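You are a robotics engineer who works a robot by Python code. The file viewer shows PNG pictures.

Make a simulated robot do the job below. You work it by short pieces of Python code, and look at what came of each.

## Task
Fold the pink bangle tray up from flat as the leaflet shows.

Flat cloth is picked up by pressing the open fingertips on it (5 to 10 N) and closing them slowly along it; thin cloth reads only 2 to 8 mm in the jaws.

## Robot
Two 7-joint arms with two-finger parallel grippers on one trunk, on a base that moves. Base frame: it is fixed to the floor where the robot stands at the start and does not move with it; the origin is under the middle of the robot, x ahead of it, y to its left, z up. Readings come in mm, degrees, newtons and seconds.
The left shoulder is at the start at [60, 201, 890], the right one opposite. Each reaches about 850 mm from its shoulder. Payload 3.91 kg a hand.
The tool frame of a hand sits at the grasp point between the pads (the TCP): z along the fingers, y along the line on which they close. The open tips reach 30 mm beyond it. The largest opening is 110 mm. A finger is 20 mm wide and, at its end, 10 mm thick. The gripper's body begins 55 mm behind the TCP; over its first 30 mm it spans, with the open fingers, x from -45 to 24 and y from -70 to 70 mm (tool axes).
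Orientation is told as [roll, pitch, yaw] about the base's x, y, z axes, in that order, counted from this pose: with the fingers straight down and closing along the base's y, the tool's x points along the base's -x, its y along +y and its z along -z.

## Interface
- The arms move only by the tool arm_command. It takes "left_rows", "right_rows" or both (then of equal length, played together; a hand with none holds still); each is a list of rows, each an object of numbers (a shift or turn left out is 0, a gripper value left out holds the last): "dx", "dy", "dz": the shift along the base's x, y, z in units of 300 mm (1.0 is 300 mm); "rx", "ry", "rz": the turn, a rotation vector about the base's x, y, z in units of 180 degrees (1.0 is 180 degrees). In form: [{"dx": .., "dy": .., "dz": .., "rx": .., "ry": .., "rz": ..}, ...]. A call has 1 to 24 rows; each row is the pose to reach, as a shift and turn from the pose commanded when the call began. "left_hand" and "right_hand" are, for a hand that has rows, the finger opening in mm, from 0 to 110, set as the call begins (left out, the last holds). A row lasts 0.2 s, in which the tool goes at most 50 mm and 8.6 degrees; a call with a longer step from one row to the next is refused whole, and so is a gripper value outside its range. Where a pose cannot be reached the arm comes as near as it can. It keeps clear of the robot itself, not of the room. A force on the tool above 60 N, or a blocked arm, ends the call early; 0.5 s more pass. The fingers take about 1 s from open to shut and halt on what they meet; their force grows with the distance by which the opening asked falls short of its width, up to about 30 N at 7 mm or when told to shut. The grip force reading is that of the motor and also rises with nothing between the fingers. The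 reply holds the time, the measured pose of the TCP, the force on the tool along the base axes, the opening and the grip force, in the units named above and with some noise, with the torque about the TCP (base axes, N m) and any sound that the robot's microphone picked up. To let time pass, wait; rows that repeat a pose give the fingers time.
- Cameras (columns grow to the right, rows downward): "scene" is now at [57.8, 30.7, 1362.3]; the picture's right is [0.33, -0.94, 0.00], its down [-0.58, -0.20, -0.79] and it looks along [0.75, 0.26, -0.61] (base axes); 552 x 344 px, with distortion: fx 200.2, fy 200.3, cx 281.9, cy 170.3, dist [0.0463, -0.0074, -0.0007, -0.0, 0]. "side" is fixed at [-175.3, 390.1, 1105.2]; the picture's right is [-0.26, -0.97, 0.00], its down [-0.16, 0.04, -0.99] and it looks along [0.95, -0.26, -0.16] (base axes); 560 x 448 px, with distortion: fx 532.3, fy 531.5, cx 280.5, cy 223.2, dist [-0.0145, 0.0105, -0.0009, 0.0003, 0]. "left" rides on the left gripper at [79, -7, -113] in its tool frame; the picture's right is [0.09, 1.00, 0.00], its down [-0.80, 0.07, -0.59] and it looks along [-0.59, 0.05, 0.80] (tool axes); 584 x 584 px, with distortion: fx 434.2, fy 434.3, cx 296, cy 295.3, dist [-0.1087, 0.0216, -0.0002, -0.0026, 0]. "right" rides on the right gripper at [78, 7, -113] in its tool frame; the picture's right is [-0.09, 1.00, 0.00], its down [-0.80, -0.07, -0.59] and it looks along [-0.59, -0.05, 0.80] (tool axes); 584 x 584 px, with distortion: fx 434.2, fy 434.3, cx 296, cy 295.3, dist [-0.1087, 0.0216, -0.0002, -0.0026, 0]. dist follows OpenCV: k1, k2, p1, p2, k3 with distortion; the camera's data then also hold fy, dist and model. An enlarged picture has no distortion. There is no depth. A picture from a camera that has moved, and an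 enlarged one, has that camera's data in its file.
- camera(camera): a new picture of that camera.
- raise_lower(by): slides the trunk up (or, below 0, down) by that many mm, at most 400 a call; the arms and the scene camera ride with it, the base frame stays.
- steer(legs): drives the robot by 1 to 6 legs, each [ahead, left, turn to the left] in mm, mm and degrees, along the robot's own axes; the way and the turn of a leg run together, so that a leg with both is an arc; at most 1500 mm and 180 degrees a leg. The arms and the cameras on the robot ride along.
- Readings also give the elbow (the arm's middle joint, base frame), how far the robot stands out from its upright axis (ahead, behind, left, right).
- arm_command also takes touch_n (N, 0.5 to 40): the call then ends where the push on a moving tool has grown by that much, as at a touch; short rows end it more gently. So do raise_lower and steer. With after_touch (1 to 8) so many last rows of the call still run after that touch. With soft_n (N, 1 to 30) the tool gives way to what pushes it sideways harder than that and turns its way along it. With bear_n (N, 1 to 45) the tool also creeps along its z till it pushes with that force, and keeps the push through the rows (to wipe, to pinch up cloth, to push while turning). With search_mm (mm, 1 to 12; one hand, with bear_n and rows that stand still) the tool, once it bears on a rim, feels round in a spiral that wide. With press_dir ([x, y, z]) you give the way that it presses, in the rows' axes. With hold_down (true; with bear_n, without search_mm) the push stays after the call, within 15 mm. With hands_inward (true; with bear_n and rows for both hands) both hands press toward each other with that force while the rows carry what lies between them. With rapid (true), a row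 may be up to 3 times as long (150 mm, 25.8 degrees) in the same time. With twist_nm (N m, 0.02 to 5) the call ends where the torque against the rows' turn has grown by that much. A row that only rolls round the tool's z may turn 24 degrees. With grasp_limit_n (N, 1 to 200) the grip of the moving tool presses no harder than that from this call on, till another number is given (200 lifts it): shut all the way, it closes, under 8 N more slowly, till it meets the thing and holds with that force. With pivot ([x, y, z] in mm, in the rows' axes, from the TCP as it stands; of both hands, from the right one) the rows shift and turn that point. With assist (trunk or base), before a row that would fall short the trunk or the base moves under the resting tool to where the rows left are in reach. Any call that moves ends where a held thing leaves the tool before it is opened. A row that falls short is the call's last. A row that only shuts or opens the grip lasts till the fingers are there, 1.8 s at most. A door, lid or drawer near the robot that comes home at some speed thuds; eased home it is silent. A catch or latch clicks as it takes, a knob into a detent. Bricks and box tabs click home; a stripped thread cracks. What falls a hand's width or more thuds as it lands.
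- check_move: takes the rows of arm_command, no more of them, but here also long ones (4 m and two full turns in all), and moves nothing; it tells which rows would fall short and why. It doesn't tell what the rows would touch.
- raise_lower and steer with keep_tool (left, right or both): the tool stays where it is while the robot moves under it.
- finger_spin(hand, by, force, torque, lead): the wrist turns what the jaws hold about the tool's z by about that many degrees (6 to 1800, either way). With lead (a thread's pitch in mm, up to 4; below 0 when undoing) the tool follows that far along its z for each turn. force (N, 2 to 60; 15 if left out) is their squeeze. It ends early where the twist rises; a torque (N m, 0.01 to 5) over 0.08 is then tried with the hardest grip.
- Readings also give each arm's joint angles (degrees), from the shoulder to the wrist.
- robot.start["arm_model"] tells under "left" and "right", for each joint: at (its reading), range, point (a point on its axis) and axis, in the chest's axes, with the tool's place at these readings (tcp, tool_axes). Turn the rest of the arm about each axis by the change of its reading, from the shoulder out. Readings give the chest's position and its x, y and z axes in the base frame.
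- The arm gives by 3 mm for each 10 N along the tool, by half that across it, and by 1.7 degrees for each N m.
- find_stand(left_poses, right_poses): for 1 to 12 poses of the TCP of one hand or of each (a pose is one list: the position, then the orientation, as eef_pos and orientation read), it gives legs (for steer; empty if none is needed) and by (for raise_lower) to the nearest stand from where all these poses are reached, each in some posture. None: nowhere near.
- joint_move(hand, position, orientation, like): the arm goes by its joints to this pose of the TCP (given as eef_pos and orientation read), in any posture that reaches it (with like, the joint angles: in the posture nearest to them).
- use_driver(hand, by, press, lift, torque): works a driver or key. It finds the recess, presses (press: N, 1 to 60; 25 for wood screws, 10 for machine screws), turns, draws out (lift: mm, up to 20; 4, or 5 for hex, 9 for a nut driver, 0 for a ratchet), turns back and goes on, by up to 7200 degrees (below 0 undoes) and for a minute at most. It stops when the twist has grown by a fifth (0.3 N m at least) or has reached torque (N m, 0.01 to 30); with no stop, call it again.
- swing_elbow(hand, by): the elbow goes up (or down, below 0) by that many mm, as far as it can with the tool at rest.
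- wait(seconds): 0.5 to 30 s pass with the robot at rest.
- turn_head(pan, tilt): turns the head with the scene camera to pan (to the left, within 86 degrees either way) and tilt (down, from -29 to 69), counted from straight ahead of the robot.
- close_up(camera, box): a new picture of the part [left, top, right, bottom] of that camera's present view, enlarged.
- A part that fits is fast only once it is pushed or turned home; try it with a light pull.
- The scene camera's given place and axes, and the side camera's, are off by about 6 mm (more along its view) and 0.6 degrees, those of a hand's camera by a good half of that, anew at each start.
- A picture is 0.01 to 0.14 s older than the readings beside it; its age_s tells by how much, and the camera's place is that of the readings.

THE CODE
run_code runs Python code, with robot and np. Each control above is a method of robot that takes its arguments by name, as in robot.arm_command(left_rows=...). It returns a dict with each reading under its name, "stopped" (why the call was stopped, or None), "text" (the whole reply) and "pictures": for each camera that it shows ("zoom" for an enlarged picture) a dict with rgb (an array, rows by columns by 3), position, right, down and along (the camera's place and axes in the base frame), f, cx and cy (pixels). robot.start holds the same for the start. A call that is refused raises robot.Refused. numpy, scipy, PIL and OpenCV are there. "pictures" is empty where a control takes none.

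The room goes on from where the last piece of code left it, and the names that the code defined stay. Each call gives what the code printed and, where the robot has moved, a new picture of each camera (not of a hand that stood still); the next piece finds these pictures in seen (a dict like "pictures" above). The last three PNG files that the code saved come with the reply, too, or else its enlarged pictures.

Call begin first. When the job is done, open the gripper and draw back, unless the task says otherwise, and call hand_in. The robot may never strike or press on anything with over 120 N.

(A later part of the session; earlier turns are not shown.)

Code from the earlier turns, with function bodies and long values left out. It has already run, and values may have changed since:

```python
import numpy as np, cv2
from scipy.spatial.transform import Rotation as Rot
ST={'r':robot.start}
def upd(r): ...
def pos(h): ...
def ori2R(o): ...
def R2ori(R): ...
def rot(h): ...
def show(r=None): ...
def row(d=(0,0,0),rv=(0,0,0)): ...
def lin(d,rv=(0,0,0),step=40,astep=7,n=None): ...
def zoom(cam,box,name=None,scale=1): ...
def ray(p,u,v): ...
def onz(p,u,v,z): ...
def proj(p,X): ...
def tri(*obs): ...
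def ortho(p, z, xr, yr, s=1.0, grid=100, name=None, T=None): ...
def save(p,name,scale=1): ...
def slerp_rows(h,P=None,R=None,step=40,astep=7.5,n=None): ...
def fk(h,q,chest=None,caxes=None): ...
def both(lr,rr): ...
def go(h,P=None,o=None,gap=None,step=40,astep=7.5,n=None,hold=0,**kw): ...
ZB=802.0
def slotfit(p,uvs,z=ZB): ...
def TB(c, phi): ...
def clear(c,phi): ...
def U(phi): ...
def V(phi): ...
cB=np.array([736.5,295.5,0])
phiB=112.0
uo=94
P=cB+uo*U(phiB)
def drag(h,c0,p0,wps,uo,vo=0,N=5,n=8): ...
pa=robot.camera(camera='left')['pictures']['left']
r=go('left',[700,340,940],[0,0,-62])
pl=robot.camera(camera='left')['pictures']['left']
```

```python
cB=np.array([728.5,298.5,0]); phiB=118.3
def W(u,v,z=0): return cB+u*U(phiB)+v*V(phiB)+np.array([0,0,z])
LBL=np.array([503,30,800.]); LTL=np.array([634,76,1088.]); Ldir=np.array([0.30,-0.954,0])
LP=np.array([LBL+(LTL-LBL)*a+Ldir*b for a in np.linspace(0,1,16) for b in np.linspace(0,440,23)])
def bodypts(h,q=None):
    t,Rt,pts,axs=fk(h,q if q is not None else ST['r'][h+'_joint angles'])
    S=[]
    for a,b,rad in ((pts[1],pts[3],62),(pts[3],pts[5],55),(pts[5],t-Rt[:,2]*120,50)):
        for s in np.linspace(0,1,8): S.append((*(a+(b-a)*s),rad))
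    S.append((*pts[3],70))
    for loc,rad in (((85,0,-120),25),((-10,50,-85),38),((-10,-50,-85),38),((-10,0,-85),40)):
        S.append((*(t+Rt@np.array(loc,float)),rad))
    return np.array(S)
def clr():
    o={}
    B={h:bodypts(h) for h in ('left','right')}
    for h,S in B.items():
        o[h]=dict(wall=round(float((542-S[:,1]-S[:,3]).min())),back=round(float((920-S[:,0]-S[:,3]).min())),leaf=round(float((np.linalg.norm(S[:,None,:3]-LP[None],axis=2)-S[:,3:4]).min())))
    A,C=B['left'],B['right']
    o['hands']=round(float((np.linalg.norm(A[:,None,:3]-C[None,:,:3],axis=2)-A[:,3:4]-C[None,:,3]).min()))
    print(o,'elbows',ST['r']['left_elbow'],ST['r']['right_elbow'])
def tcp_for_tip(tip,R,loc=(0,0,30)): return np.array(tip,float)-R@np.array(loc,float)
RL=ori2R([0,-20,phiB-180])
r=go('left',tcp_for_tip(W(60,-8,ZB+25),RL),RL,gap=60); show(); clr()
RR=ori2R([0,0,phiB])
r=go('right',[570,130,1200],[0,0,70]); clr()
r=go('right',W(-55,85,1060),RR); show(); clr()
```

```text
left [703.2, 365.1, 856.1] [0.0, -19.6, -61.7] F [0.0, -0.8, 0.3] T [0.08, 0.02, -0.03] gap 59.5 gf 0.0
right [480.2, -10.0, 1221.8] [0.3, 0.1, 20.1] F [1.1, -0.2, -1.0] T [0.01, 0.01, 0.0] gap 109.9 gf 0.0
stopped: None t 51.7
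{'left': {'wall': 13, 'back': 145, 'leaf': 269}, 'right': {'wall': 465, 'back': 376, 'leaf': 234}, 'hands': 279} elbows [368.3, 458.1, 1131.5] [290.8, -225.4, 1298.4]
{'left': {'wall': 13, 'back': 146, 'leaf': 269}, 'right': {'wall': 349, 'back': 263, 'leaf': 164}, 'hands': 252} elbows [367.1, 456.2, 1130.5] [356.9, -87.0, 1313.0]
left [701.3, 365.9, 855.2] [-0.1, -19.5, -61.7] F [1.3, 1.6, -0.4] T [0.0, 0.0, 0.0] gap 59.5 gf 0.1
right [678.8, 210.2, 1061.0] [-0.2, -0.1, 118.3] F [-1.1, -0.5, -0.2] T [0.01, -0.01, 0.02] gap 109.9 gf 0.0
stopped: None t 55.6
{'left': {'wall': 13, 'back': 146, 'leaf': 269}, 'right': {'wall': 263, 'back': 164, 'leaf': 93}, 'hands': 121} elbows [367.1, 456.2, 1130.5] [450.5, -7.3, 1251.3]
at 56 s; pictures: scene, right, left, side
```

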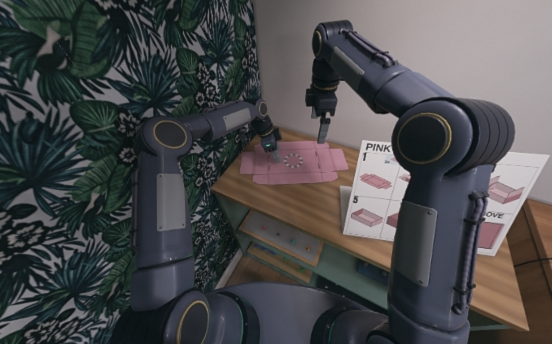

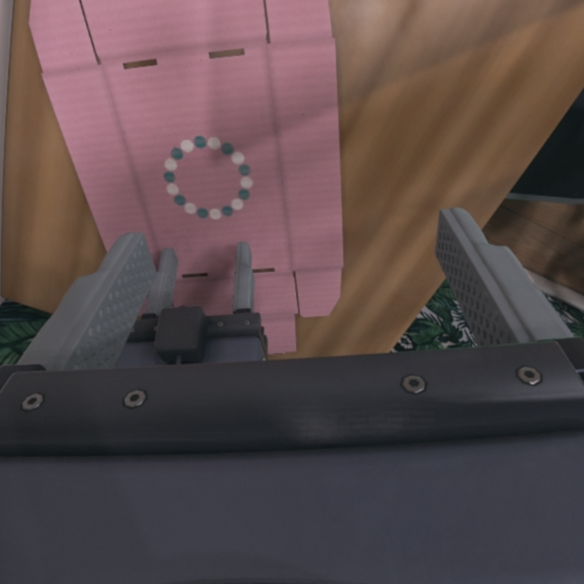

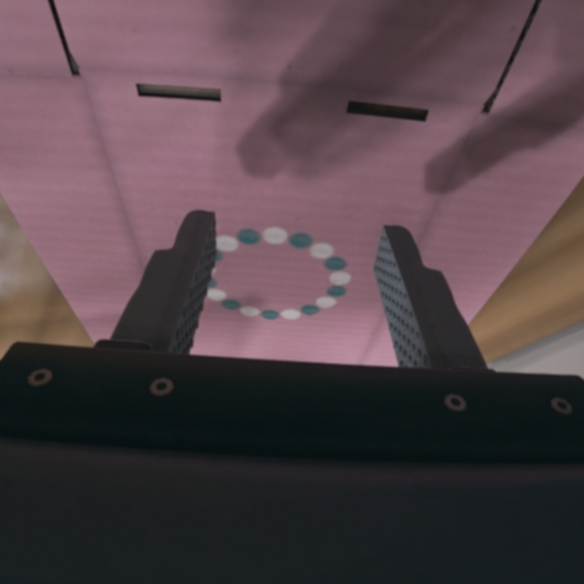

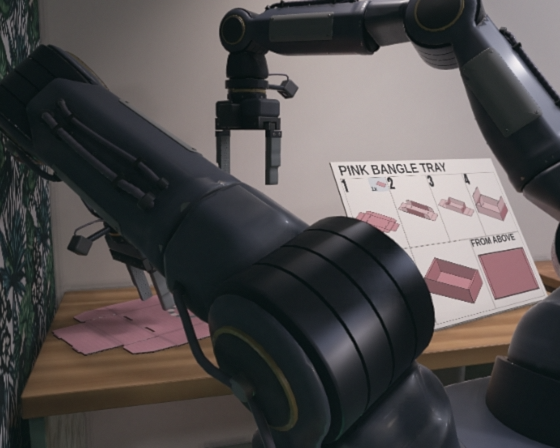

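```python
r=upd(robot.swing_elbow(hand='left',by=40)); print(r['text'][-300:]); show(); clr(); print(r['left_joint angles'], r['stands out'])
```

```text
450.9, -7.4, 1255.3]
trunk travel left (down, up): [-434.0, 156.0]
robot x, y, heading: [131.2, 67.8, 20.2]
stands out: [694.0, 287.0, 297.0, 295.0]
chest position: [132.7, 70.5, 991.8]
chest axes: [[0.9393, 0.3431, -0.0027], [-0.3431, 0.9393, 0.0], [0.0025, 0.0009, 1.0]]
head pan, tilt: [4.9, 50.0]
left [701.7, 366.1, 855.6] [0.0, -19.5, -61.7] F [-0.7, 0.3, 0.2] T [0.01, 0.02, -0.01] gap 59.5 gf 0.1
right [679.0, 210.2, 1060.6] [-0.2, 0.1, 118.2] F [0.0, -0.6, 0.0] T [0.0, 0.0, 0.01] gap 109.9 gf 0.0
stopped: None t 56.8
{'left': {'wall': 46, 'back': 147, 'leaf': 269}, 'right': {'wall': 263, 'back': 165, 'leaf': 93}, 'hands': 121} elbows [378.2, 406.4, 1166.3] [450.9, -7.4, 1255.3]
[-6.7, 58.7, 0.4, 57.3, -1.6, 61.1, -74.6] [694.0, 287.0, 297.0, 295.0]
at 57 s; pictures: scene, side
```

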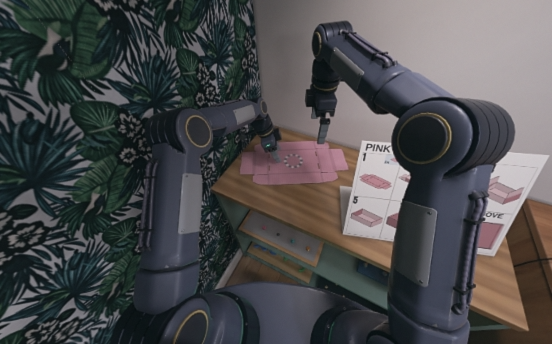

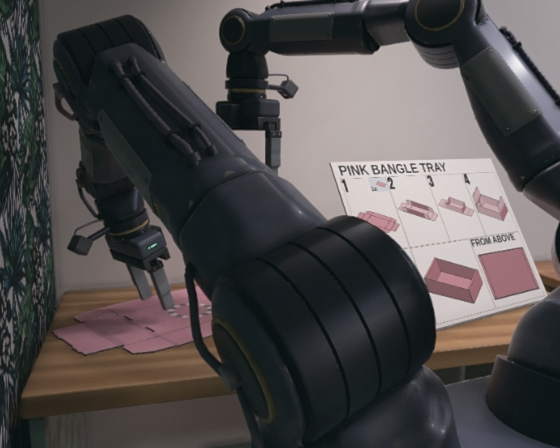

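```python
r=upd(robot.arm_command(left_rows=lin([0,0,-15],n=2)))
r=upd(robot.arm_command(left_rows=[row()]*8,bear_n=18,press_dir=[0,0,-1],hold_down=True)); show(); clr(); print(r['text'][-200:])
def Rax(axis,deg): return Rot.from_rotvec(np.array(axis,float)/np.linalg.norm(axis)*deg,degrees=True).as_matrix()
# tilt so that the +v finger is lower
RR=Rax(U(phiB),-3)@ori2R([0,0,phiB]); print('tool y',RR[:,1],V(phiB))
r=go('right',W(-50,75,950),RR); show(); clr()
r=go('right',W(-50,75,860),RR); show(); clr()
```

```text
left [701.8, 365.5, 833.8] [0.0, -20.2, -61.6] F [-4.0, -0.3, 18.3] T [-0.05, 0.12, 0.0] gap 59.5 gf 0.0
right [678.4, 210.1, 1060.5] [-0.2, 0.1, 118.2] F [-0.5, 0.3, 0.0] T [0.0, 0.02, -0.01] gap 109.9 gf 0.1
stopped: None t 60.0
{'left': {'wall': 45, 'back': 146, 'leaf': 275}, 'right': {'wall': 263, 'back': 164, 'leaf': 93}, 'hands': 134} elbows [381.7, 408.9, 1155.3] [451.5, -9.6, 1251.8]
.2]
stands out: [694.0, 287.0, 300.0, 295.0]
chest position: [132.2, 70.5, 990.7]
chest axes: [[0.9393, 0.3431, -0.0012], [-0.3431, 0.9393, -0.0001], [0.0011, 0.0006, 1.0]]
head pan, tilt: [4.9, 50.0]
tool y [-0.9 -0.5 -0.1] [-0.9 -0.5  0. ]
left [701.8, 365.5, 833.8] [0.0, -20.2, -61.6] F [-3.4, -0.4, 16.9] T [-0.06, 0.14, 0.01] gap 59.5 gf 0.0
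right [687.4, 218.1, 952.7] [-2.7, -0.3, 118.2] F [-0.2, 0.0, 0.1] T [0.0, 0.01, 0.0] gap 109.9 gf 0.0
stopped: None t 61.1
{'left': {'wall': 44, 'back': 147, 'leaf': 275}, 'right': {'wall': 256, 'back': 160, 'leaf': 67}, 'hands': 94} elbows [381.7, 408.9, 1155.3] [461.5, -1.6, 1237.5]
left [701.8, 365.5, 833.8] [0.0, -20.2, -61.6] F [-3.5, 0.2, 17.5] T [-0.06, 0.13, -0.01] gap 59.5 gf 0.0
right [685.2, 219.5, 859.2] [-3.2, 0.2, 118.1] F [-0.3, 0.3, 0.6] T [0.0, 0.0, 0.02] gap 109.9 gf 0.1
stopped: None t 62.3
{'left': {'wall': 44, 'back': 147, 'leaf': 275}, 'right': {'wall': 255, 'back': 161, 'leaf': 23}, 'hands': 60} elbows [381.7, 408.9, 1155.3] [484.4, 16.6, 1211.9]
at 62 s; pictures: scene, right, left, side
```

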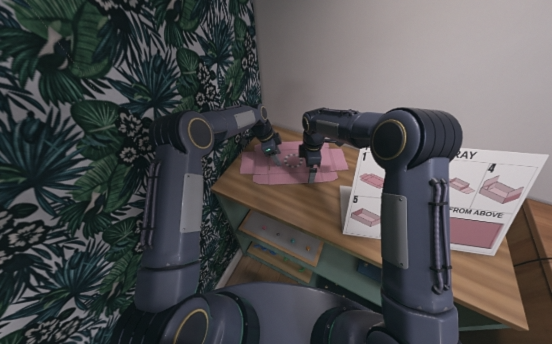

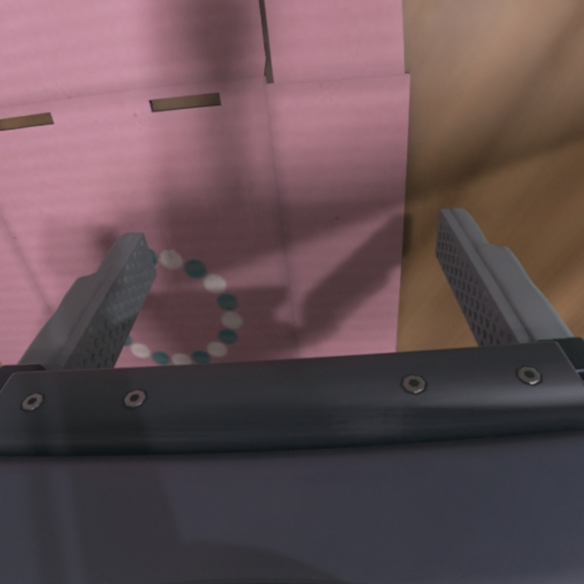

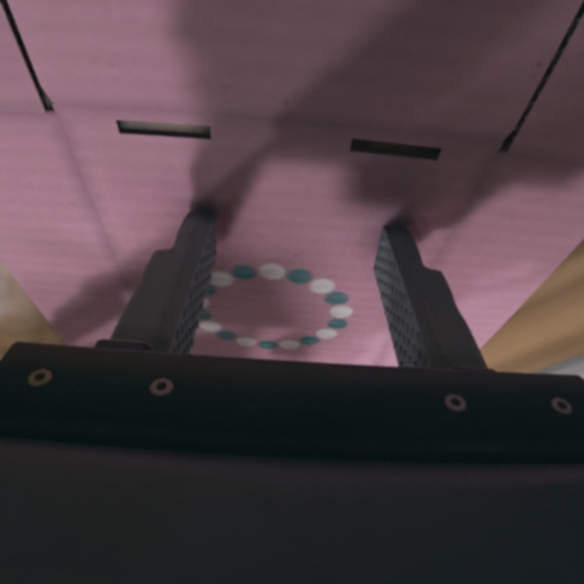

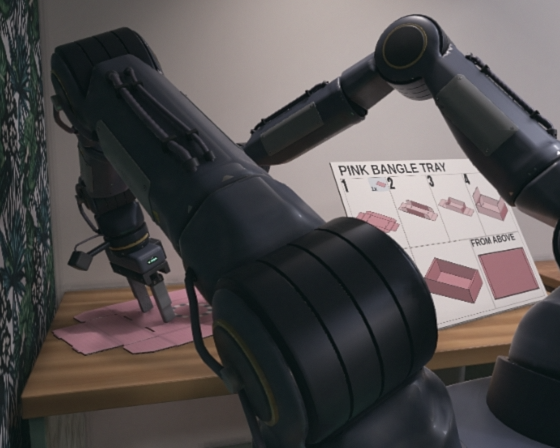

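```python
r=go('right',W(-28,75,860),RR); clr()
r=upd(robot.swing_elbow(hand='right',by=30)); show(); clr(); print(r['right_joint angles'])
```

```text
{'left': {'wall': 44, 'back': 147, 'leaf': 275}, 'right': {'wall': 237, 'back': 172, 'leaf': 37}, 'hands': 40} elbows [381.7, 408.9, 1155.3] [481.1, 26.0, 1211.0]
left [701.8, 365.6, 833.8] [0.0, -20.2, -61.6] F [-3.6, -0.5, 17.4] T [-0.04, 0.15, 0.0] gap 59.5 gf 0.1
right [675.8, 236.6, 859.0] [-3.1, 0.3, 118.6] F [0.2, 0.4, -0.7] T [0.0, 0.01, -0.01] gap 109.9 gf 0.1
stopped: None t 63.7
{'left': {'wall': 44, 'back': 147, 'leaf': 275}, 'right': {'wall': 237, 'back': 172, 'leaf': 37}, 'hands': 40} elbows [381.7, 408.9, 1155.3] [481.1, 26.0, 1211.0]
[-24.0, 55.2, -6.4, 70.7, -16.9, 59.2, -69.7]
at 64 s; pictures: scene, right, side
```

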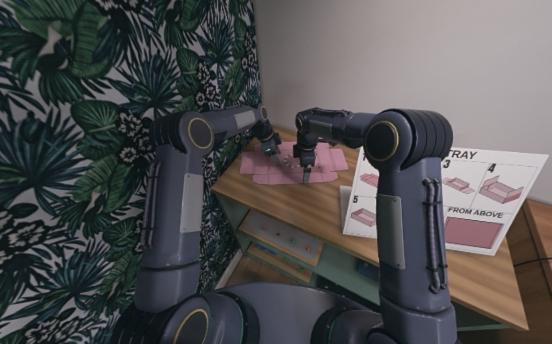

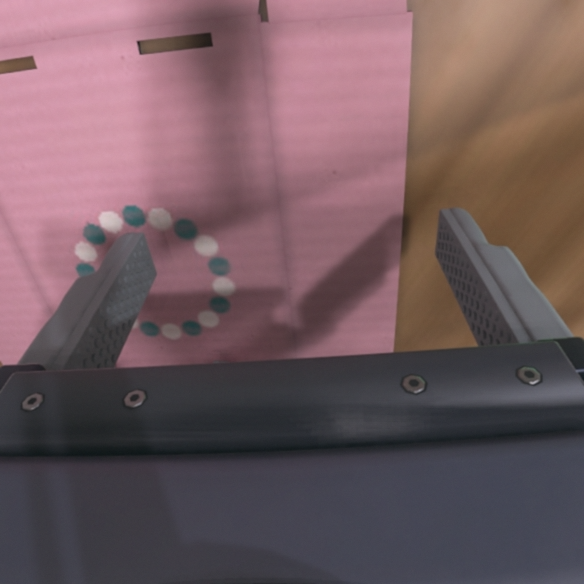

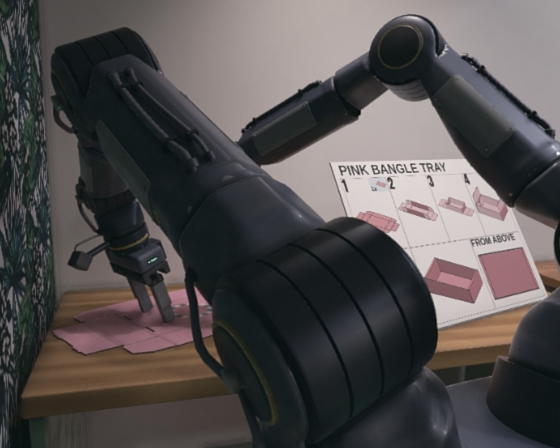

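```python
def mv(h,d,rv=(0,0,0),n=None,hold=0,gap=None,step=40,**kw):
    rows=lin(d,rv,n=n,step=step); rows+=[rows[-1]]*hold
    a={h+'_rows':rows}
    if gap is not None: a[h+'_hand']=gap
    r=upd(robot.arm_command(**a,**kw))
    if r.get('stopped'): print('STOP',r['stopped'][:90])
    for ln in r['text'].split('\n'):
        if any(w in ln for w in ('sound','heard','click','thud','crack','short')): print('>>',ln)
    return r
def uvz(P): d=np.array(P,float)-cB; return np.array([d@U(phiB),d@V(phiB),P[2]])
def fv(F): F=np.array(F,float); return np.array([F@U(phiB),F@V(phiB),F[2]])
def st(h):
    r=ST['r']; print(h,'uvz',uvz(pos(h)),'F(uvz)',fv(r[h+'_ft_force']),'ori',r[h+'_orientation'],'gap',r[h+'_finger_gap'])
r=mv('right',[0,0,-18]); r=mv('right',[0,0,-16],n=16,touch_n=2); st('right'); clr()
r=upd(robot.wait(seconds=0.5)); st('right')
r=mv('right',[0,0,-1],hold=2); st('right')
r=mv('right',[0,0,1.3],hold=2); st('right')
```

```text
STOP stopped in row 9 (right hand): the force on the tool changed by as much as was asked; the 
right uvz [-27.5  74.5 834.2] F(uvz) [-0.4 -0.6  0.5] ori [-3.0, 0.1, 118.7] gap 109.7
{'left': {'wall': 44, 'back': 147, 'leaf': 275}, 'right': {'wall': 235, 'back': 172, 'leaf': 31}, 'hands': 35} elbows [381.7, 408.9, 1155.3] [488.5, 31.2, 1198.0]
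right uvz [-27.4  74.6 834.2] F(uvz) [-0.5 -0.9  1.4] ori [-3.0, 0.1, 118.7] gap 109.7
right uvz [-27.1  74.2 834.1] F(uvz) [ 0.5 -0.7  1.8] ori [-3.1, 0.2, 118.6] gap 109.9
right uvz [-27.3  75.1 834.4] F(uvz) [0.2 0.1 0.3] ori [-3.1, 0.2, 118.5] gap 109.9
at 69 s; pictures: scene, right, side
```

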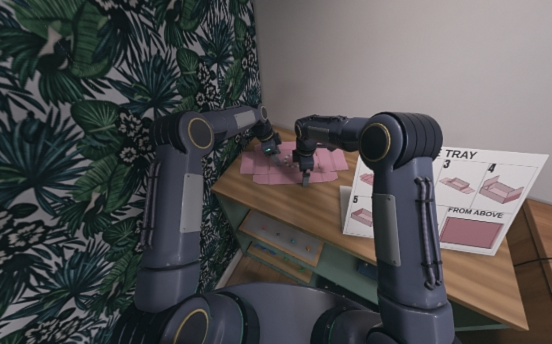

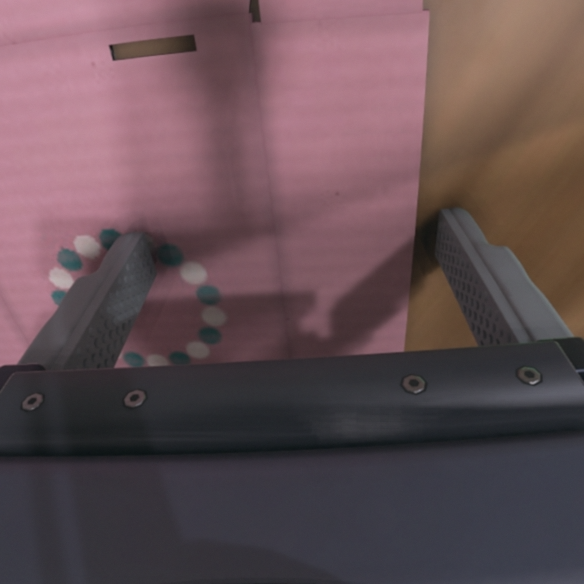

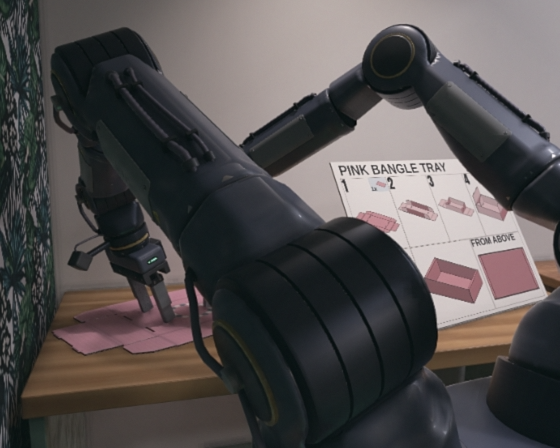

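```python
r=mv('right',-V(phiB)*14+[0,0,0.3],n=14,touch_n=2.5); st('right'); st('left')
save(zoom('right',[340,140,520,320]),'b.png')
rows=[row()]*4+[row(np.array([0,0,z])-V(phiB)*(53.5-np.sqrt(53.5**2-z**2))) for z in np.linspace(1.5,15,10)]
r=upd(robot.arm_command(right_rows=rows,bear_n=5,press_dir=list(-V(phiB)))); st('right'); st('left'); print(r['stopped'])
save(zoom('scene',[250,130,350,200]),'a.png',2)
```

```text
STOP stopped in row 11 (right hand): the force on the tool changed by as much as was asked; the
right uvz [-28.1  66.7 836. ] F(uvz) [-0.2  0.2 -0.8] ori [-3.1, 0.2, 118.5] gap 109.9
left uvz [ 71.6  -8.5 833.8] F(uvz) [ 0.6  3.4 16.9] ori [0.0, -20.2, -61.6] gap 59.5
right uvz [-27.4  49.7 848.9] F(uvz) [-0.6 -0.7 -0.7] ori [-3.1, 0.2, 118.5] gap 109.9
left uvz [ 71.7  -8.8 833.8] F(uvz) [ 1.2  1.  17.3] ori [0.0, -20.4, -61.6] gap 59.5
None
at 75 s; pictures: scene, right, side, b.png, a.png
```

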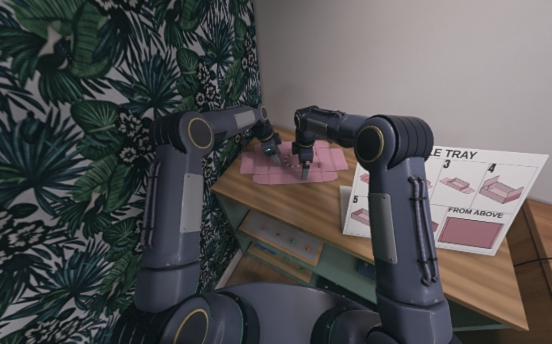

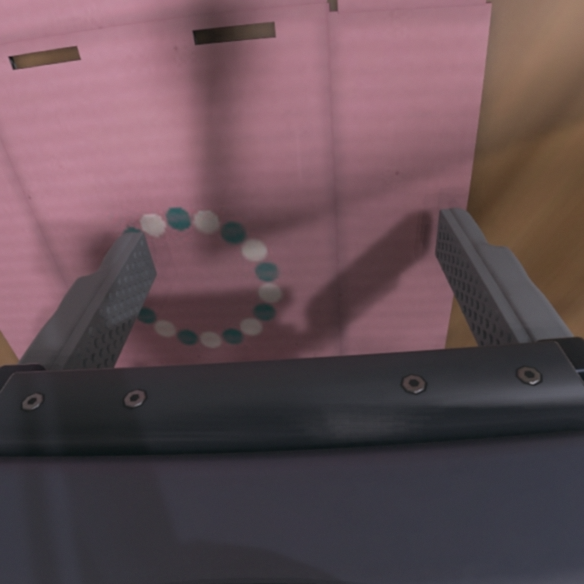

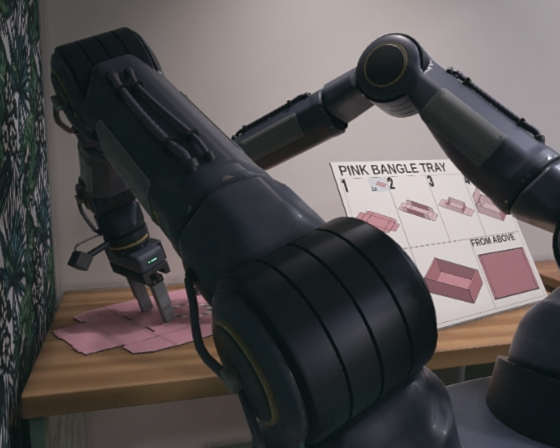

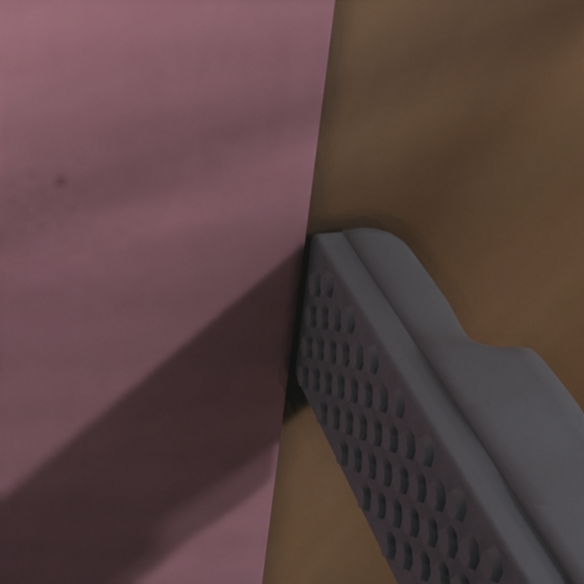

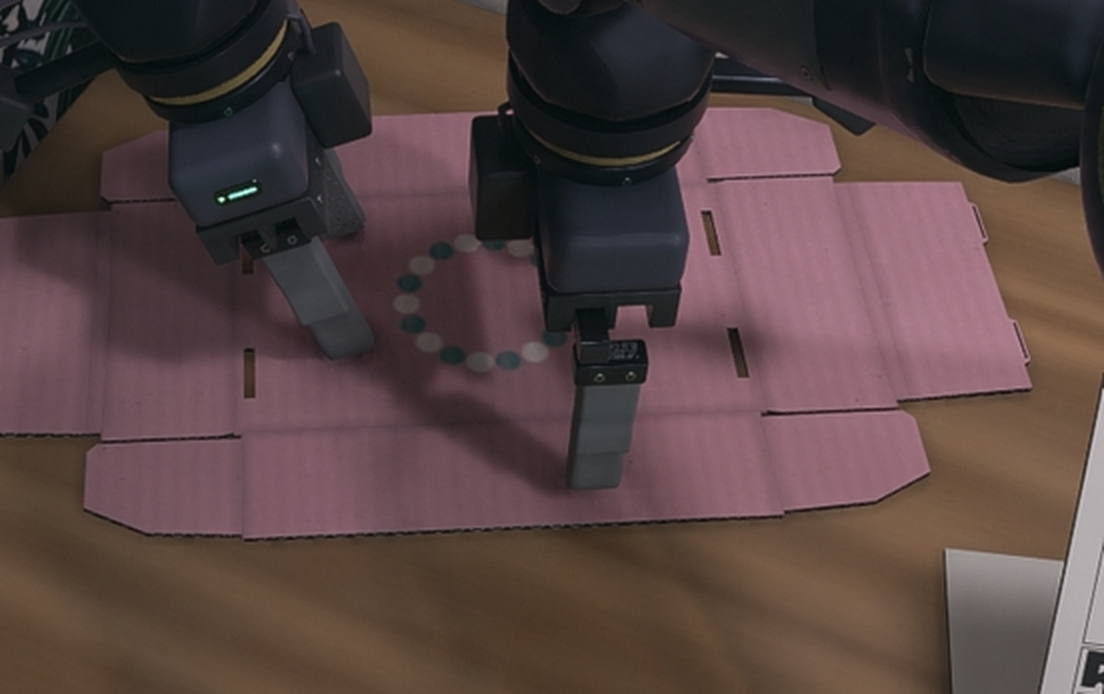

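```python
r=go('right',W(-28,70,845),RR); 
r=mv('right',[0,0,-14],n=14,touch_n=2); st('right')
r=mv('right',[0,0,-0.8],hold=2); st('right')
for i in range(5):
    r=mv('right',-V(phiB)*1.5,hold=2); st('right')
    if fv(r['right_ft_force'])[1]>6: break
st('left')
save(zoom('right',[380,170,500,290]),'b.png')
```

```text
STOP stopped in row 14 (right hand): the force on the tool changed by as much as was asked; the
right uvz [-29.3  70.4 834.2] F(uvz) [ 0.3 -0.1  0.3] ori [-3.1, -0.4, 118.6] gap 109.9
right uvz [-29.2  71.  834. ] F(uvz) [ 0.6 -1.2  2.1] ori [-3.0, -0.3, 118.7] gap 109.8
right uvz [-29.5  70.4 832.9] F(uvz) [-0.5  1.5  1.4] ori [-2.6, -0.3, 118.5] gap 109.9
right uvz [-29.4  66.3 832.3] F(uvz) [0.2 1.  1.5] ori [-2.6, -0.3, 118.5] gap 109.9
right uvz [-30.2  66.  833.2] F(uvz) [1.3 2.5 1.6] ori [-2.6, -0.4, 118.5] gap 109.9
right uvz [-29.   64.8 832.5] F(uvz) [-0.2  3.   2.2] ori [-2.5, -0.3, 118.6] gap 109.9
right uvz [-29.   64.2 832.2] F(uvz) [-0.5  5.5  1.6] ori [-2.2, -0.3, 118.6] gap 109.9
left uvz [ 73.1  -8.7 834.3] F(uvz) [ 1.9 -0.3 18.1] ori [0.1, -20.3, -61.5] gap 59.5
at 83 s; pictures: scene, right, side, b.png
```

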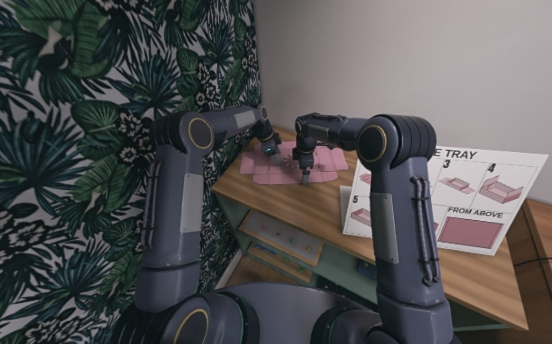

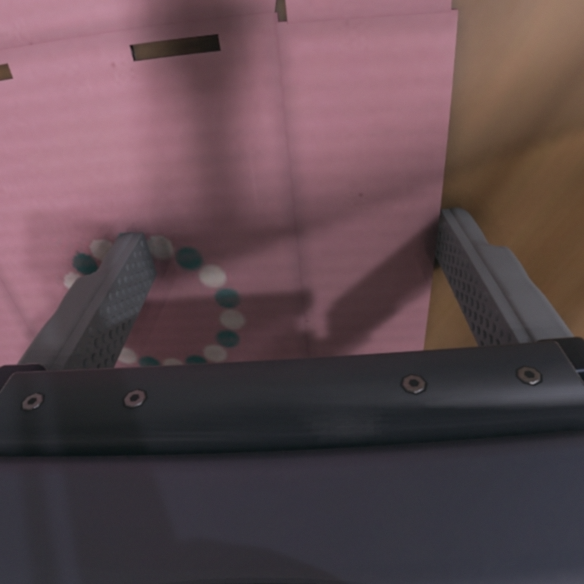

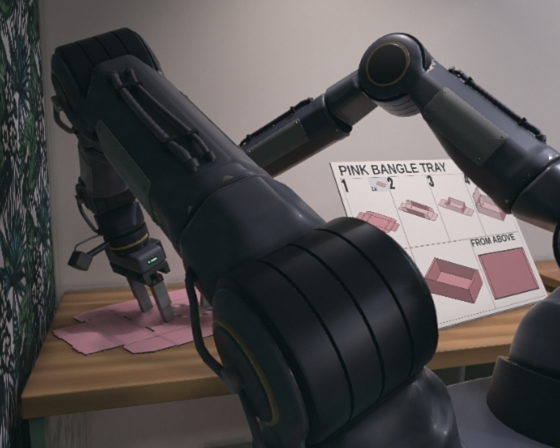

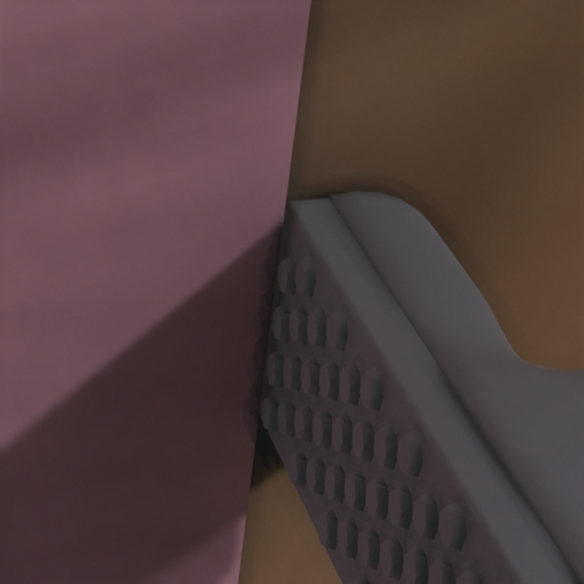

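```python
r=mv('right',-V(phiB)*1.5,hold=2); st('right')
for i in range(7):
    z=i*1.8
    r=mv('right',np.array([0,0,1.8])-V(phiB)*(0.15+1.8*z/52),hold=2); st('right')
    if fv(r['right_ft_force'])[1]<1.5: break
st('left')
save(zoom('scene',[250,130,350,200]),'a.png',2)
```

```text
right uvz [-28.6  64.  831.6] F(uvz) [0.1 6.1 0.5] ori [-2.2, -0.3, 118.6] gap 109.9
right uvz [-29.9  64.  833.6] F(uvz) [-0.2  5.2 -0.6] ori [-2.4, -0.2, 118.7] gap 109.9
right uvz [-29.5  63.  835.1] F(uvz) [-1.4  3.9 -0.9] ori [-2.5, -0.2, 118.7] gap 109.9
right uvz [-29.1  63.9 837.3] F(uvz) [-1.6  6.1 -0.3] ori [-2.5, 0.0, 118.8] gap 109.9
right uvz [-27.9  62.1 841. ] F(uvz) [ 0.7 -0.8  0.1] ori [-2.9, -0.3, 118.6] gap 109.9
left uvz [ 73.1  -9.3 834.3] F(uvz) [ 0.6 -1.2 17.5] ori [0.2, -20.2, -61.3] gap 59.4
at 86 s; pictures: scene, right, side, a.png
```

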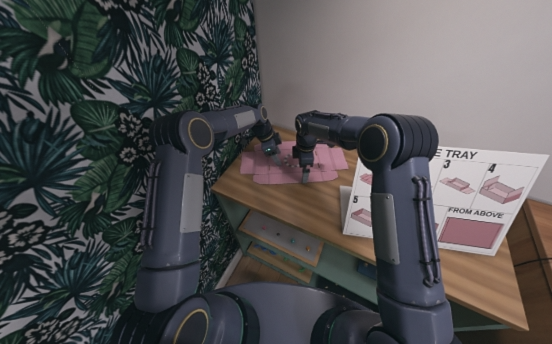

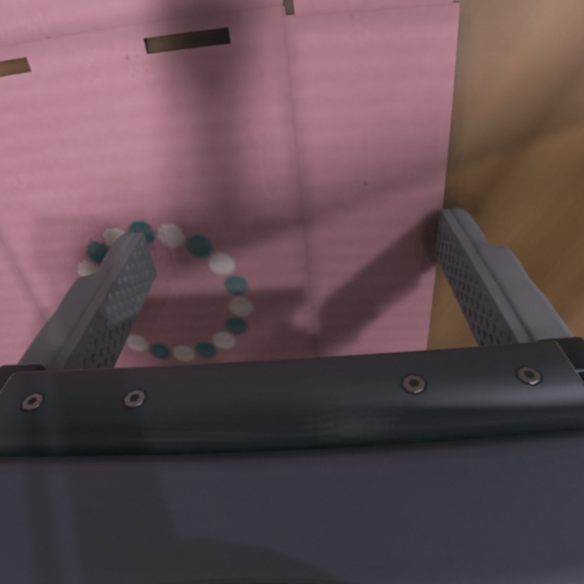

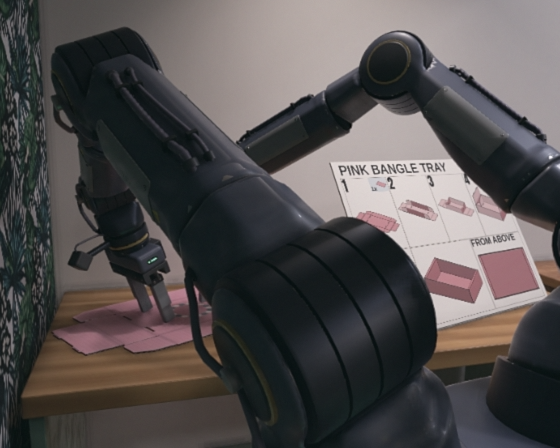

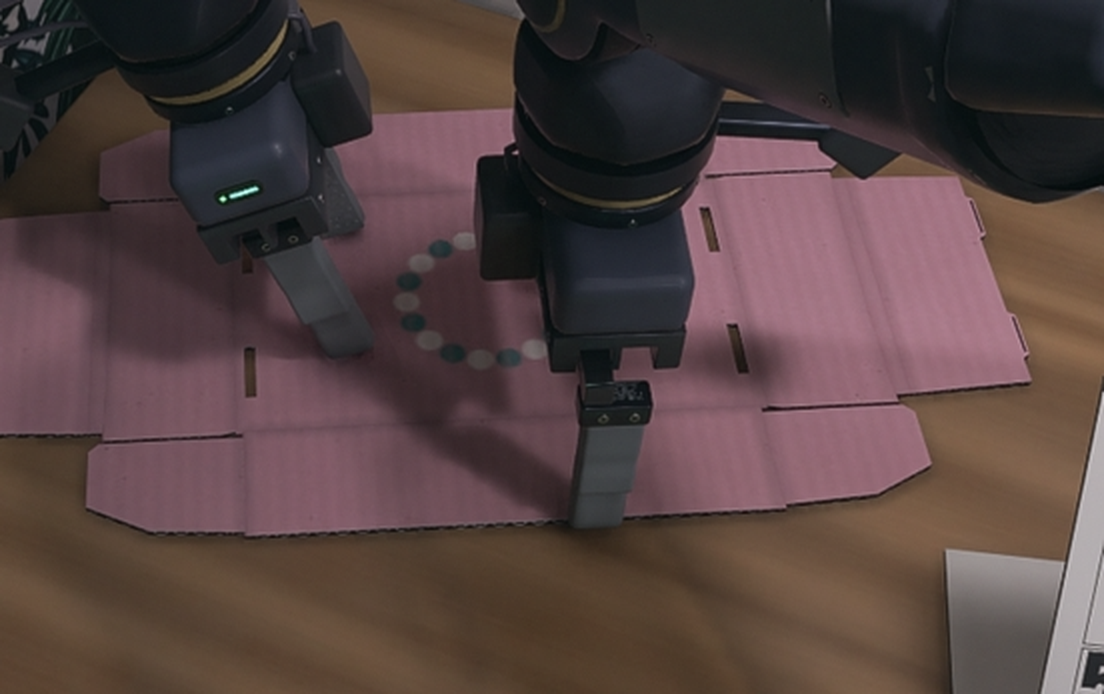

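```python
r=go('right',W(-22,68,843),RR); 
r=mv('right',[0,0,-14],n=14,touch_n=2); st('right')
r=mv('right',[0,0,-1.2],hold=2); st('right')
for i in range(8):
    r=mv('right',-V(phiB)*1.5,hold=2); st('right')
    if fv(r['right_ft_force'])[1]>8.5: break
ims=[zoom('scene',[285,172,325,192])['rgb']]
for i in range(5):
    z=i*2.5
    r=mv('right',np.array([0,0,2.5])-V(phiB)*(0.2+2.5*z/52),hold=2); st('right')
    ims.append(zoom('scene',[285,172,325,192])['rgb'])
    if fv(r['right_ft_force'])[1]<1.5: break
st('left')
while len(ims)<6: ims.append(ims[-1]*0)
save(np.vstack([np.hstack(ims[0:2]),np.hstack(ims[2:4]),np.hstack(ims[4:6])]),'a.png')
```

```text
STOP stopped in row 11 (right hand): the force on the tool changed by as much as was asked; the
right uvz [-21.5  66.3 833.2] F(uvz) [-0.7  0.2 -0.5] ori [-2.8, 0.1, 118.1] gap 109.9
right uvz [-22.   65.6 833.4] F(uvz) [ 0.3 -0.3  2.5] ori [-2.5, 0.1, 118.0] gap 109.8
right uvz [-22.6  64.1 832.1] F(uvz) [0.4 2.3 2.1] ori [-2.5, 0.2, 118.0] gap 109.9
right uvz [-22.3  63.6 833.7] F(uvz) [0.1 3.  0.3] ori [-2.5, 0.2, 118.0] gap 109.9
right uvz [-22.3  63.4 833.6] F(uvz) [-0.1  4.6  0.6] ori [-2.4, 0.2, 118.1] gap 109.9
right uvz [-21.3  62.8 832.2] F(uvz) [-0.2  8.7  1.5] ori [-2.0, 0.2, 118.2] gap 109.9
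right uvz [-23.3  62.3 833.6] F(uvz) [0.4 6.3 0.2] ori [-2.2, 0.2, 118.0] gap 109.9
right uvz [-22.5  61.6 835.9] F(uvz) [ 0.5  6.4 -0.9] ori [-2.4, 0.2, 118.2] gap 109.9
right uvz [-23.7  62.4 838.4] F(uvz) [-0.5  5.4 -2. ] ori [-2.4, 0.3, 118.2] gap 109.9
right uvz [-23.2  61.7 840.5] F(uvz) [-0.8  7.  -0.9] ori [-2.4, 0.3, 118.3] gap 109.9
right uvz [-23.9  59.3 843.4] F(uvz) [-0.8  6.8 -3. ] ori [-2.4, 0.3, 118.3] gap 109.9
left uvz [ 71.  -12.  833.1] F(uvz) [-0.4 -2.8 18.1] ori [0.2, -20.2, -61.3] gap 59.2
at 97 s; pictures: scene, right, side, a.png
```

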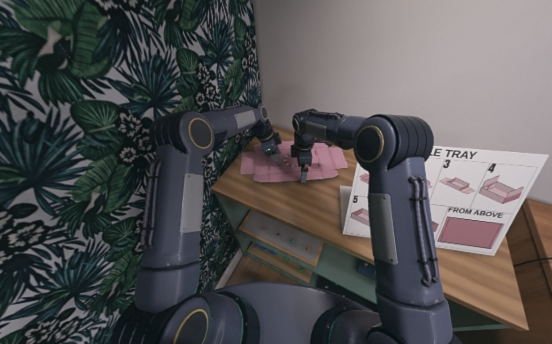

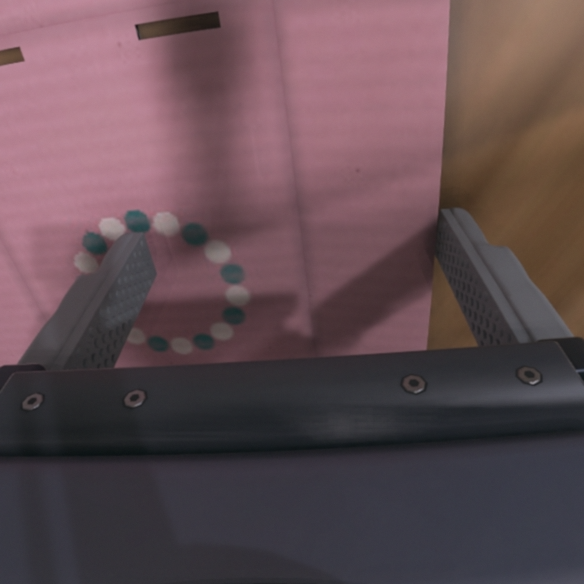

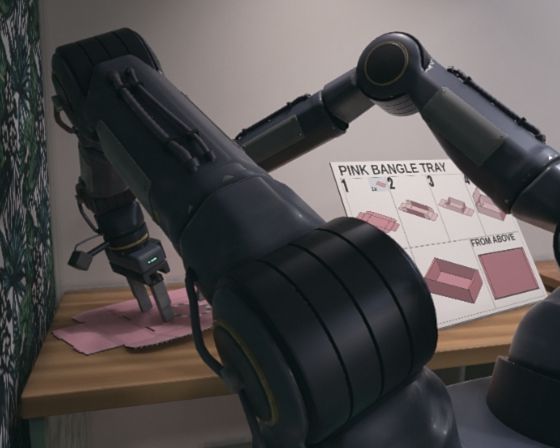

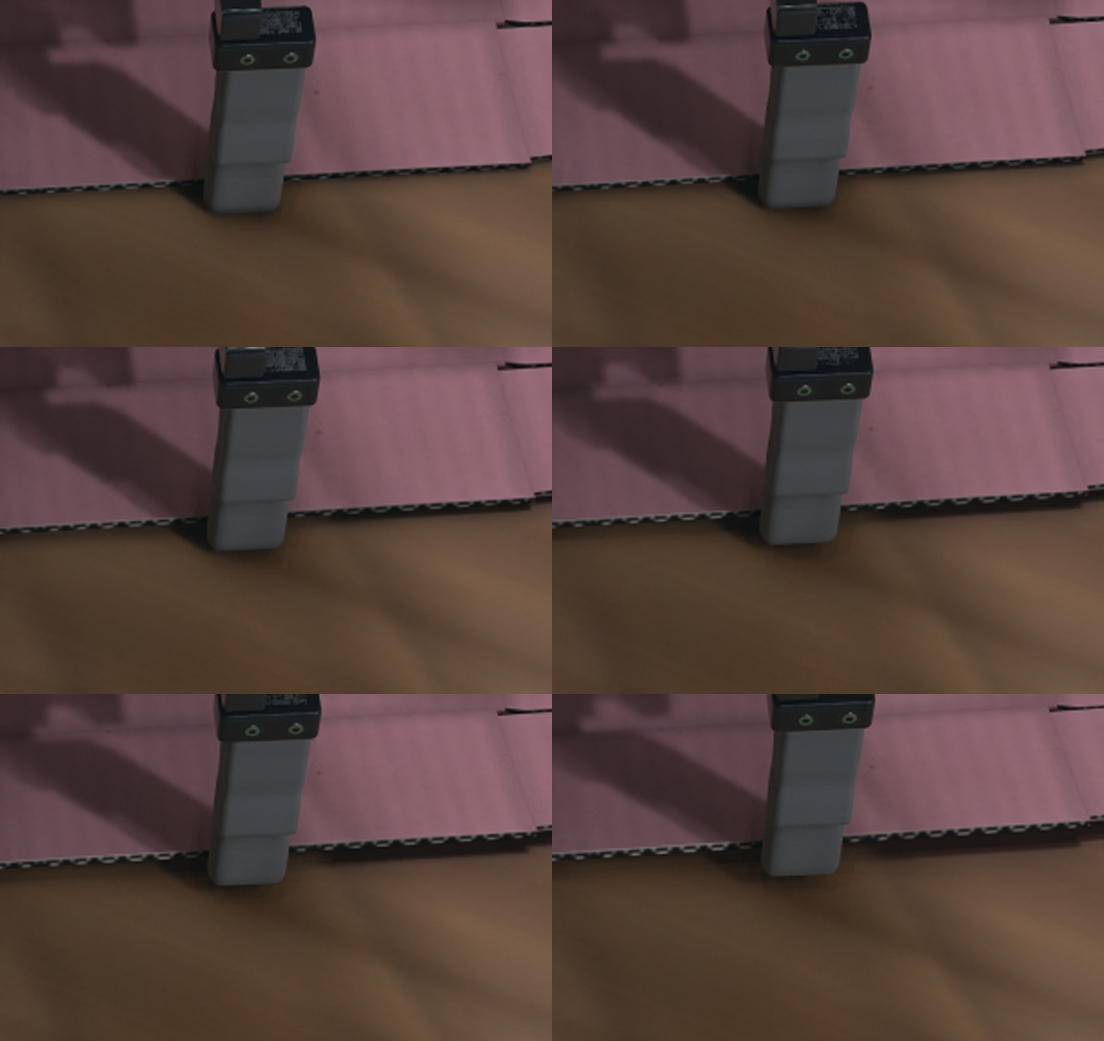

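```python
def arc(h,out,th0,th1,dth=4,L=52,Fr=5.0,verbose=True):
    out=np.array(out,float); up=np.array([0,0,1.]); th=th0
    while th<th1-1e-6:
        F=np.array(ST['r'][h+'_ft_force']); a=np.radians(th); er=out*np.cos(a)+up*np.sin(a); et=-out*np.sin(a)+up*np.cos(a)
        fr=F@er; corr=np.clip((fr-Fr)/4,-1.0,0.6)
        b=np.radians(th+dth); d=L*((out*np.cos(b)+up*np.sin(b))-er)+er*corr
        r=mv(h,d,n=1,hold=2); th+=dth
        F=np.array(r[h+'_ft_force']); er=out*np.cos(b)+up*np.sin(b); et=-out*np.sin(b)+up*np.cos(b)
        if verbose: print('th',round(th),'pos',uvz(pos(h)),'Fr %.1f Ft %.1f'%(F@er,F@et))
        if np.linalg.norm(F)<1.3: print('lost'); break
    return th
th=arc('right',V(phiB),11.5,43,Fr=4.5)
st('left'); clr()
save(zoom('scene',[250,130,350,200]),'a.png',2)
```

```text
th 16 pos [-23.1  59.4 846.4] Fr 4.7 Ft -5.2
th 20 pos [-22.4  57.6 852.5] Fr -0.7 Ft 0.0
lost
left uvz [ 71.  -12.1 833.1] F(uvz) [ 0.  -2.5 17.5] ori [0.1, -20.2, -61.3] gap 59.2
{'left': {'wall': 46, 'back': 145, 'leaf': 275}, 'right': {'wall': 224, 'back': 158, 'leaf': 37}, 'hands': 30} elbows [381.2, 412.0, 1156.2] [488.1, 36.2, 1195.9]
at 98 s; pictures: scene, right, side, a.png
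```

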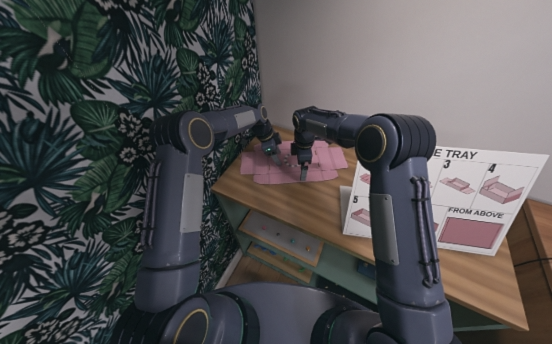

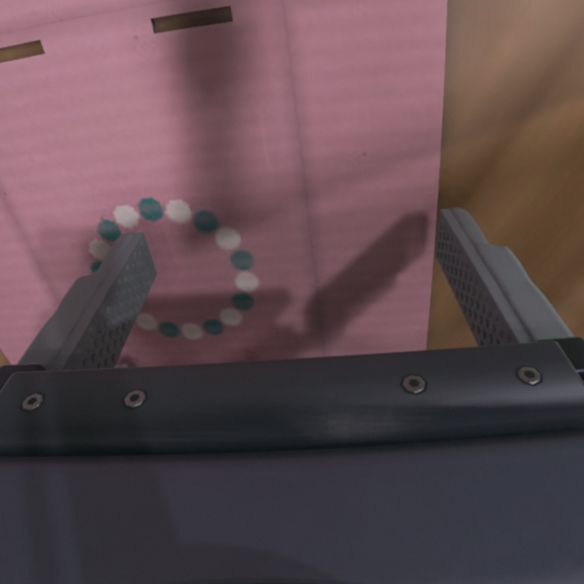

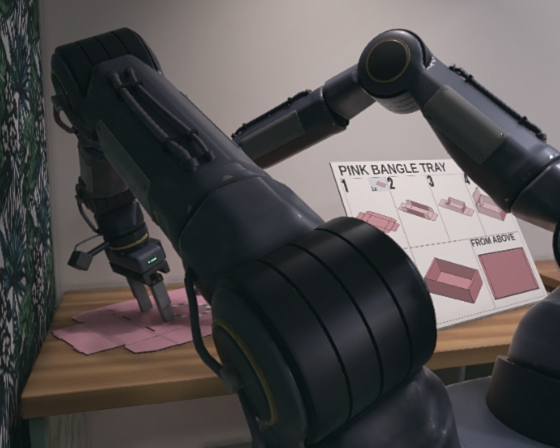

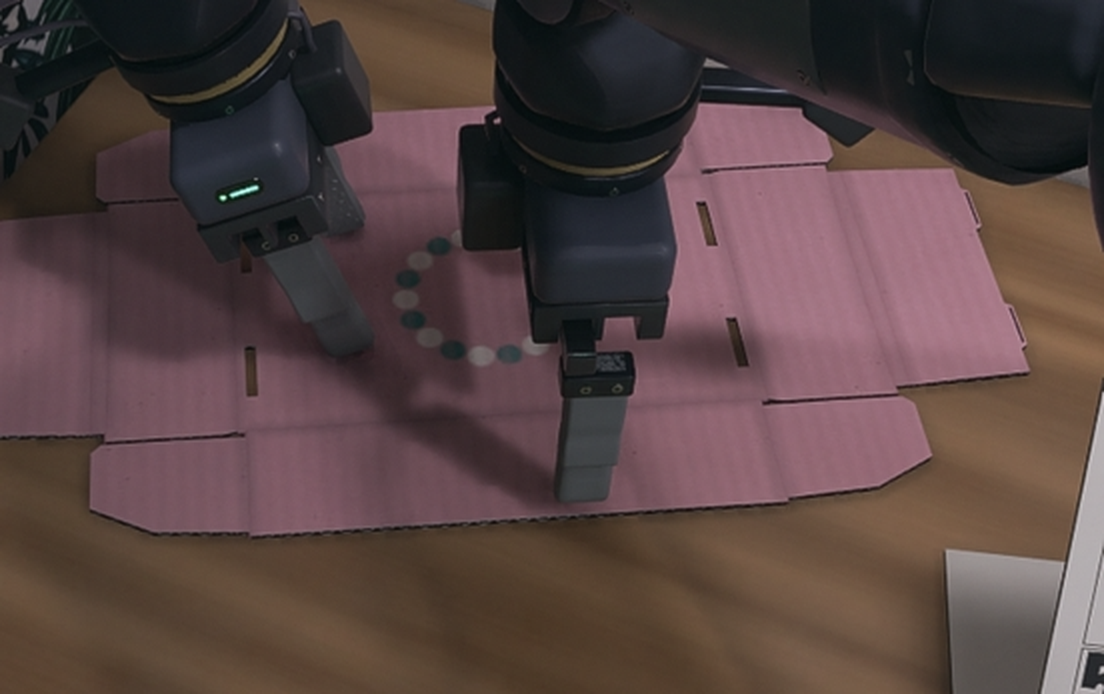

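```python
r=upd(robot.arm_command(left_rows=[row()]*6,bear_n=30,press_dir=[0,0,-1],hold_down=True)); st('left')
RR=Rax(U(phiB),-3)@ori2R([0,0,phiB+2])
r=go('right',W(-22,66,843),RR); 
def edge_contact(h,out,F=8.5):
    out=np.array(out,float)
    r=mv(h,[0,0,-16],n=16,touch_n=2)
    r=mv(h,[0,0,-1.4],hold=2); st(h)
    for i in range(14):
        r=mv(h,-out*1.5,hold=2)
        f=np.array(r[h+'_ft_force']); print(uvz(pos(h)),fv(f))
        if f@out>F: break
def tippt(h,loc): return pos(h)+rot(h)@np.array(loc,float)
def arc2(h,out,loc,th,steps,L=52):
    # steps: list of (dth, dtilt, Fr)
    out=np.array(out,float); up=np.array([0,0,1.]); axis=np.cross(up,out)  # turning about this leans the wrist toward out
    for dth,da,Fr in steps:
        F=np.array(ST['r'][h+'_ft_force']); a=np.radians(th); er=out*np.cos(a)+up*np.sin(a)
        corr=np.clip((F@er-Fr)/3.5,-1.3,0.6)
        b=np.radians(th+dth); e2=out*np.cos(b)+up*np.sin(b); d=L*(e2-er)+er*corr
        pv=rot(h)@np.array(loc,float)
        rows=[row(d*t+pv-Rax(axis,da*t+1e-9)@pv,axis*da*t) for t in (0.5,1,1,1)]
        r=upd(robot.arm_command(**{h+'_rows':rows})); th+=dth
        F=np.array(r[h+'_ft_force']); et=-out*np.sin(b)+up*np.cos(b)
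        print('th %.0f'%th,'tip',uvz(tippt(h,loc)),'Fr %.1f Ft %.1f'%(F@e2,F@et),'tilt %.1f'%np.degrees(np.arccos(-rot(h)[2,2])), r['stopped'] or '')
        if np.linalg.norm(F)<1.5: print('lost'); break
    return th
edge_contact('right',V(phiB+2),9)
loc=(0,55,29)
print(uvz(tippt('right',loc)))
th=arc2('right',V(phiB+2),loc,-2,[(3,0,9),(3,1,9),(3,3,9),(2,4,9),(2,4,8),(2,4,8),(2,4,8),(2,4,7),(3,3,7)])
st('left'); clr()
save(zoom('scene',[250,130,350,200]),'a.png',2)
```

```text
left uvz [ 71.  -12.1 833. ] F(uvz) [ 2.2  1.  30.4] ori [0.3, -20.3, -61.3] gap 59.2
STOP stopped in row 11 (right hand): the force on the tool changed by as much as was asked; the
right uvz [-23.2  65.9 833.6] F(uvz) [ 0.4 -1.1  1.3] ori [-3.1, 0.0, 120.3] gap 110.2
[-23.2  65.6 833.1] [-0.9  1.4  3.3]
[-22.4  62.  832.5] [-1.3  1.5  1.7]
[-22.7  61.2 832.5] [-0.2  3.2  1.5]
[-22.8  60.9 832.2] [-0.8  4.9  1.5]
[-22.8  59.8 831.5] [-0.6  6.5  1.8]
[-22.2  59.4 833.3] [-1.2 10.5  0.2]
[-24.  113.3 802.4]
th 1 tip [-23.6 112.3 802.2] Fr 7.7 Ft 0.1 tilt 2.3 
th 4 tip [-25.1 112.3 804.5] Fr 10.7 Ft -2.4 tilt 2.9 
th 7 tip [-23.9 113.2 806.9] Fr 8.5 Ft -2.5 tilt 6.2 
th 9 tip [-25.4 112.7 809.2] Fr 9.5 Ft -2.1 tilt 10.1 
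th 11 tip [-25.8 108.3 811.8] Fr 0.4 Ft 0.6 tilt 15.3 
lost
left uvz [ 72.6 -11.8 832.6] F(uvz) [ 1.9 -2.3 31.9] ori [0.1, -20.4, -60.9] gap 59.2
{'left': {'wall': 46, 'back': 144, 'leaf': 275}, 'right': {'wall': 237, 'back': 180, 'leaf': 41}, 'hands': 33} elbows [383.0, 408.4, 1153.9] [471.3, 18.5, 1223.7]
at 112 s; pictures: scene, right, side, a.png
```

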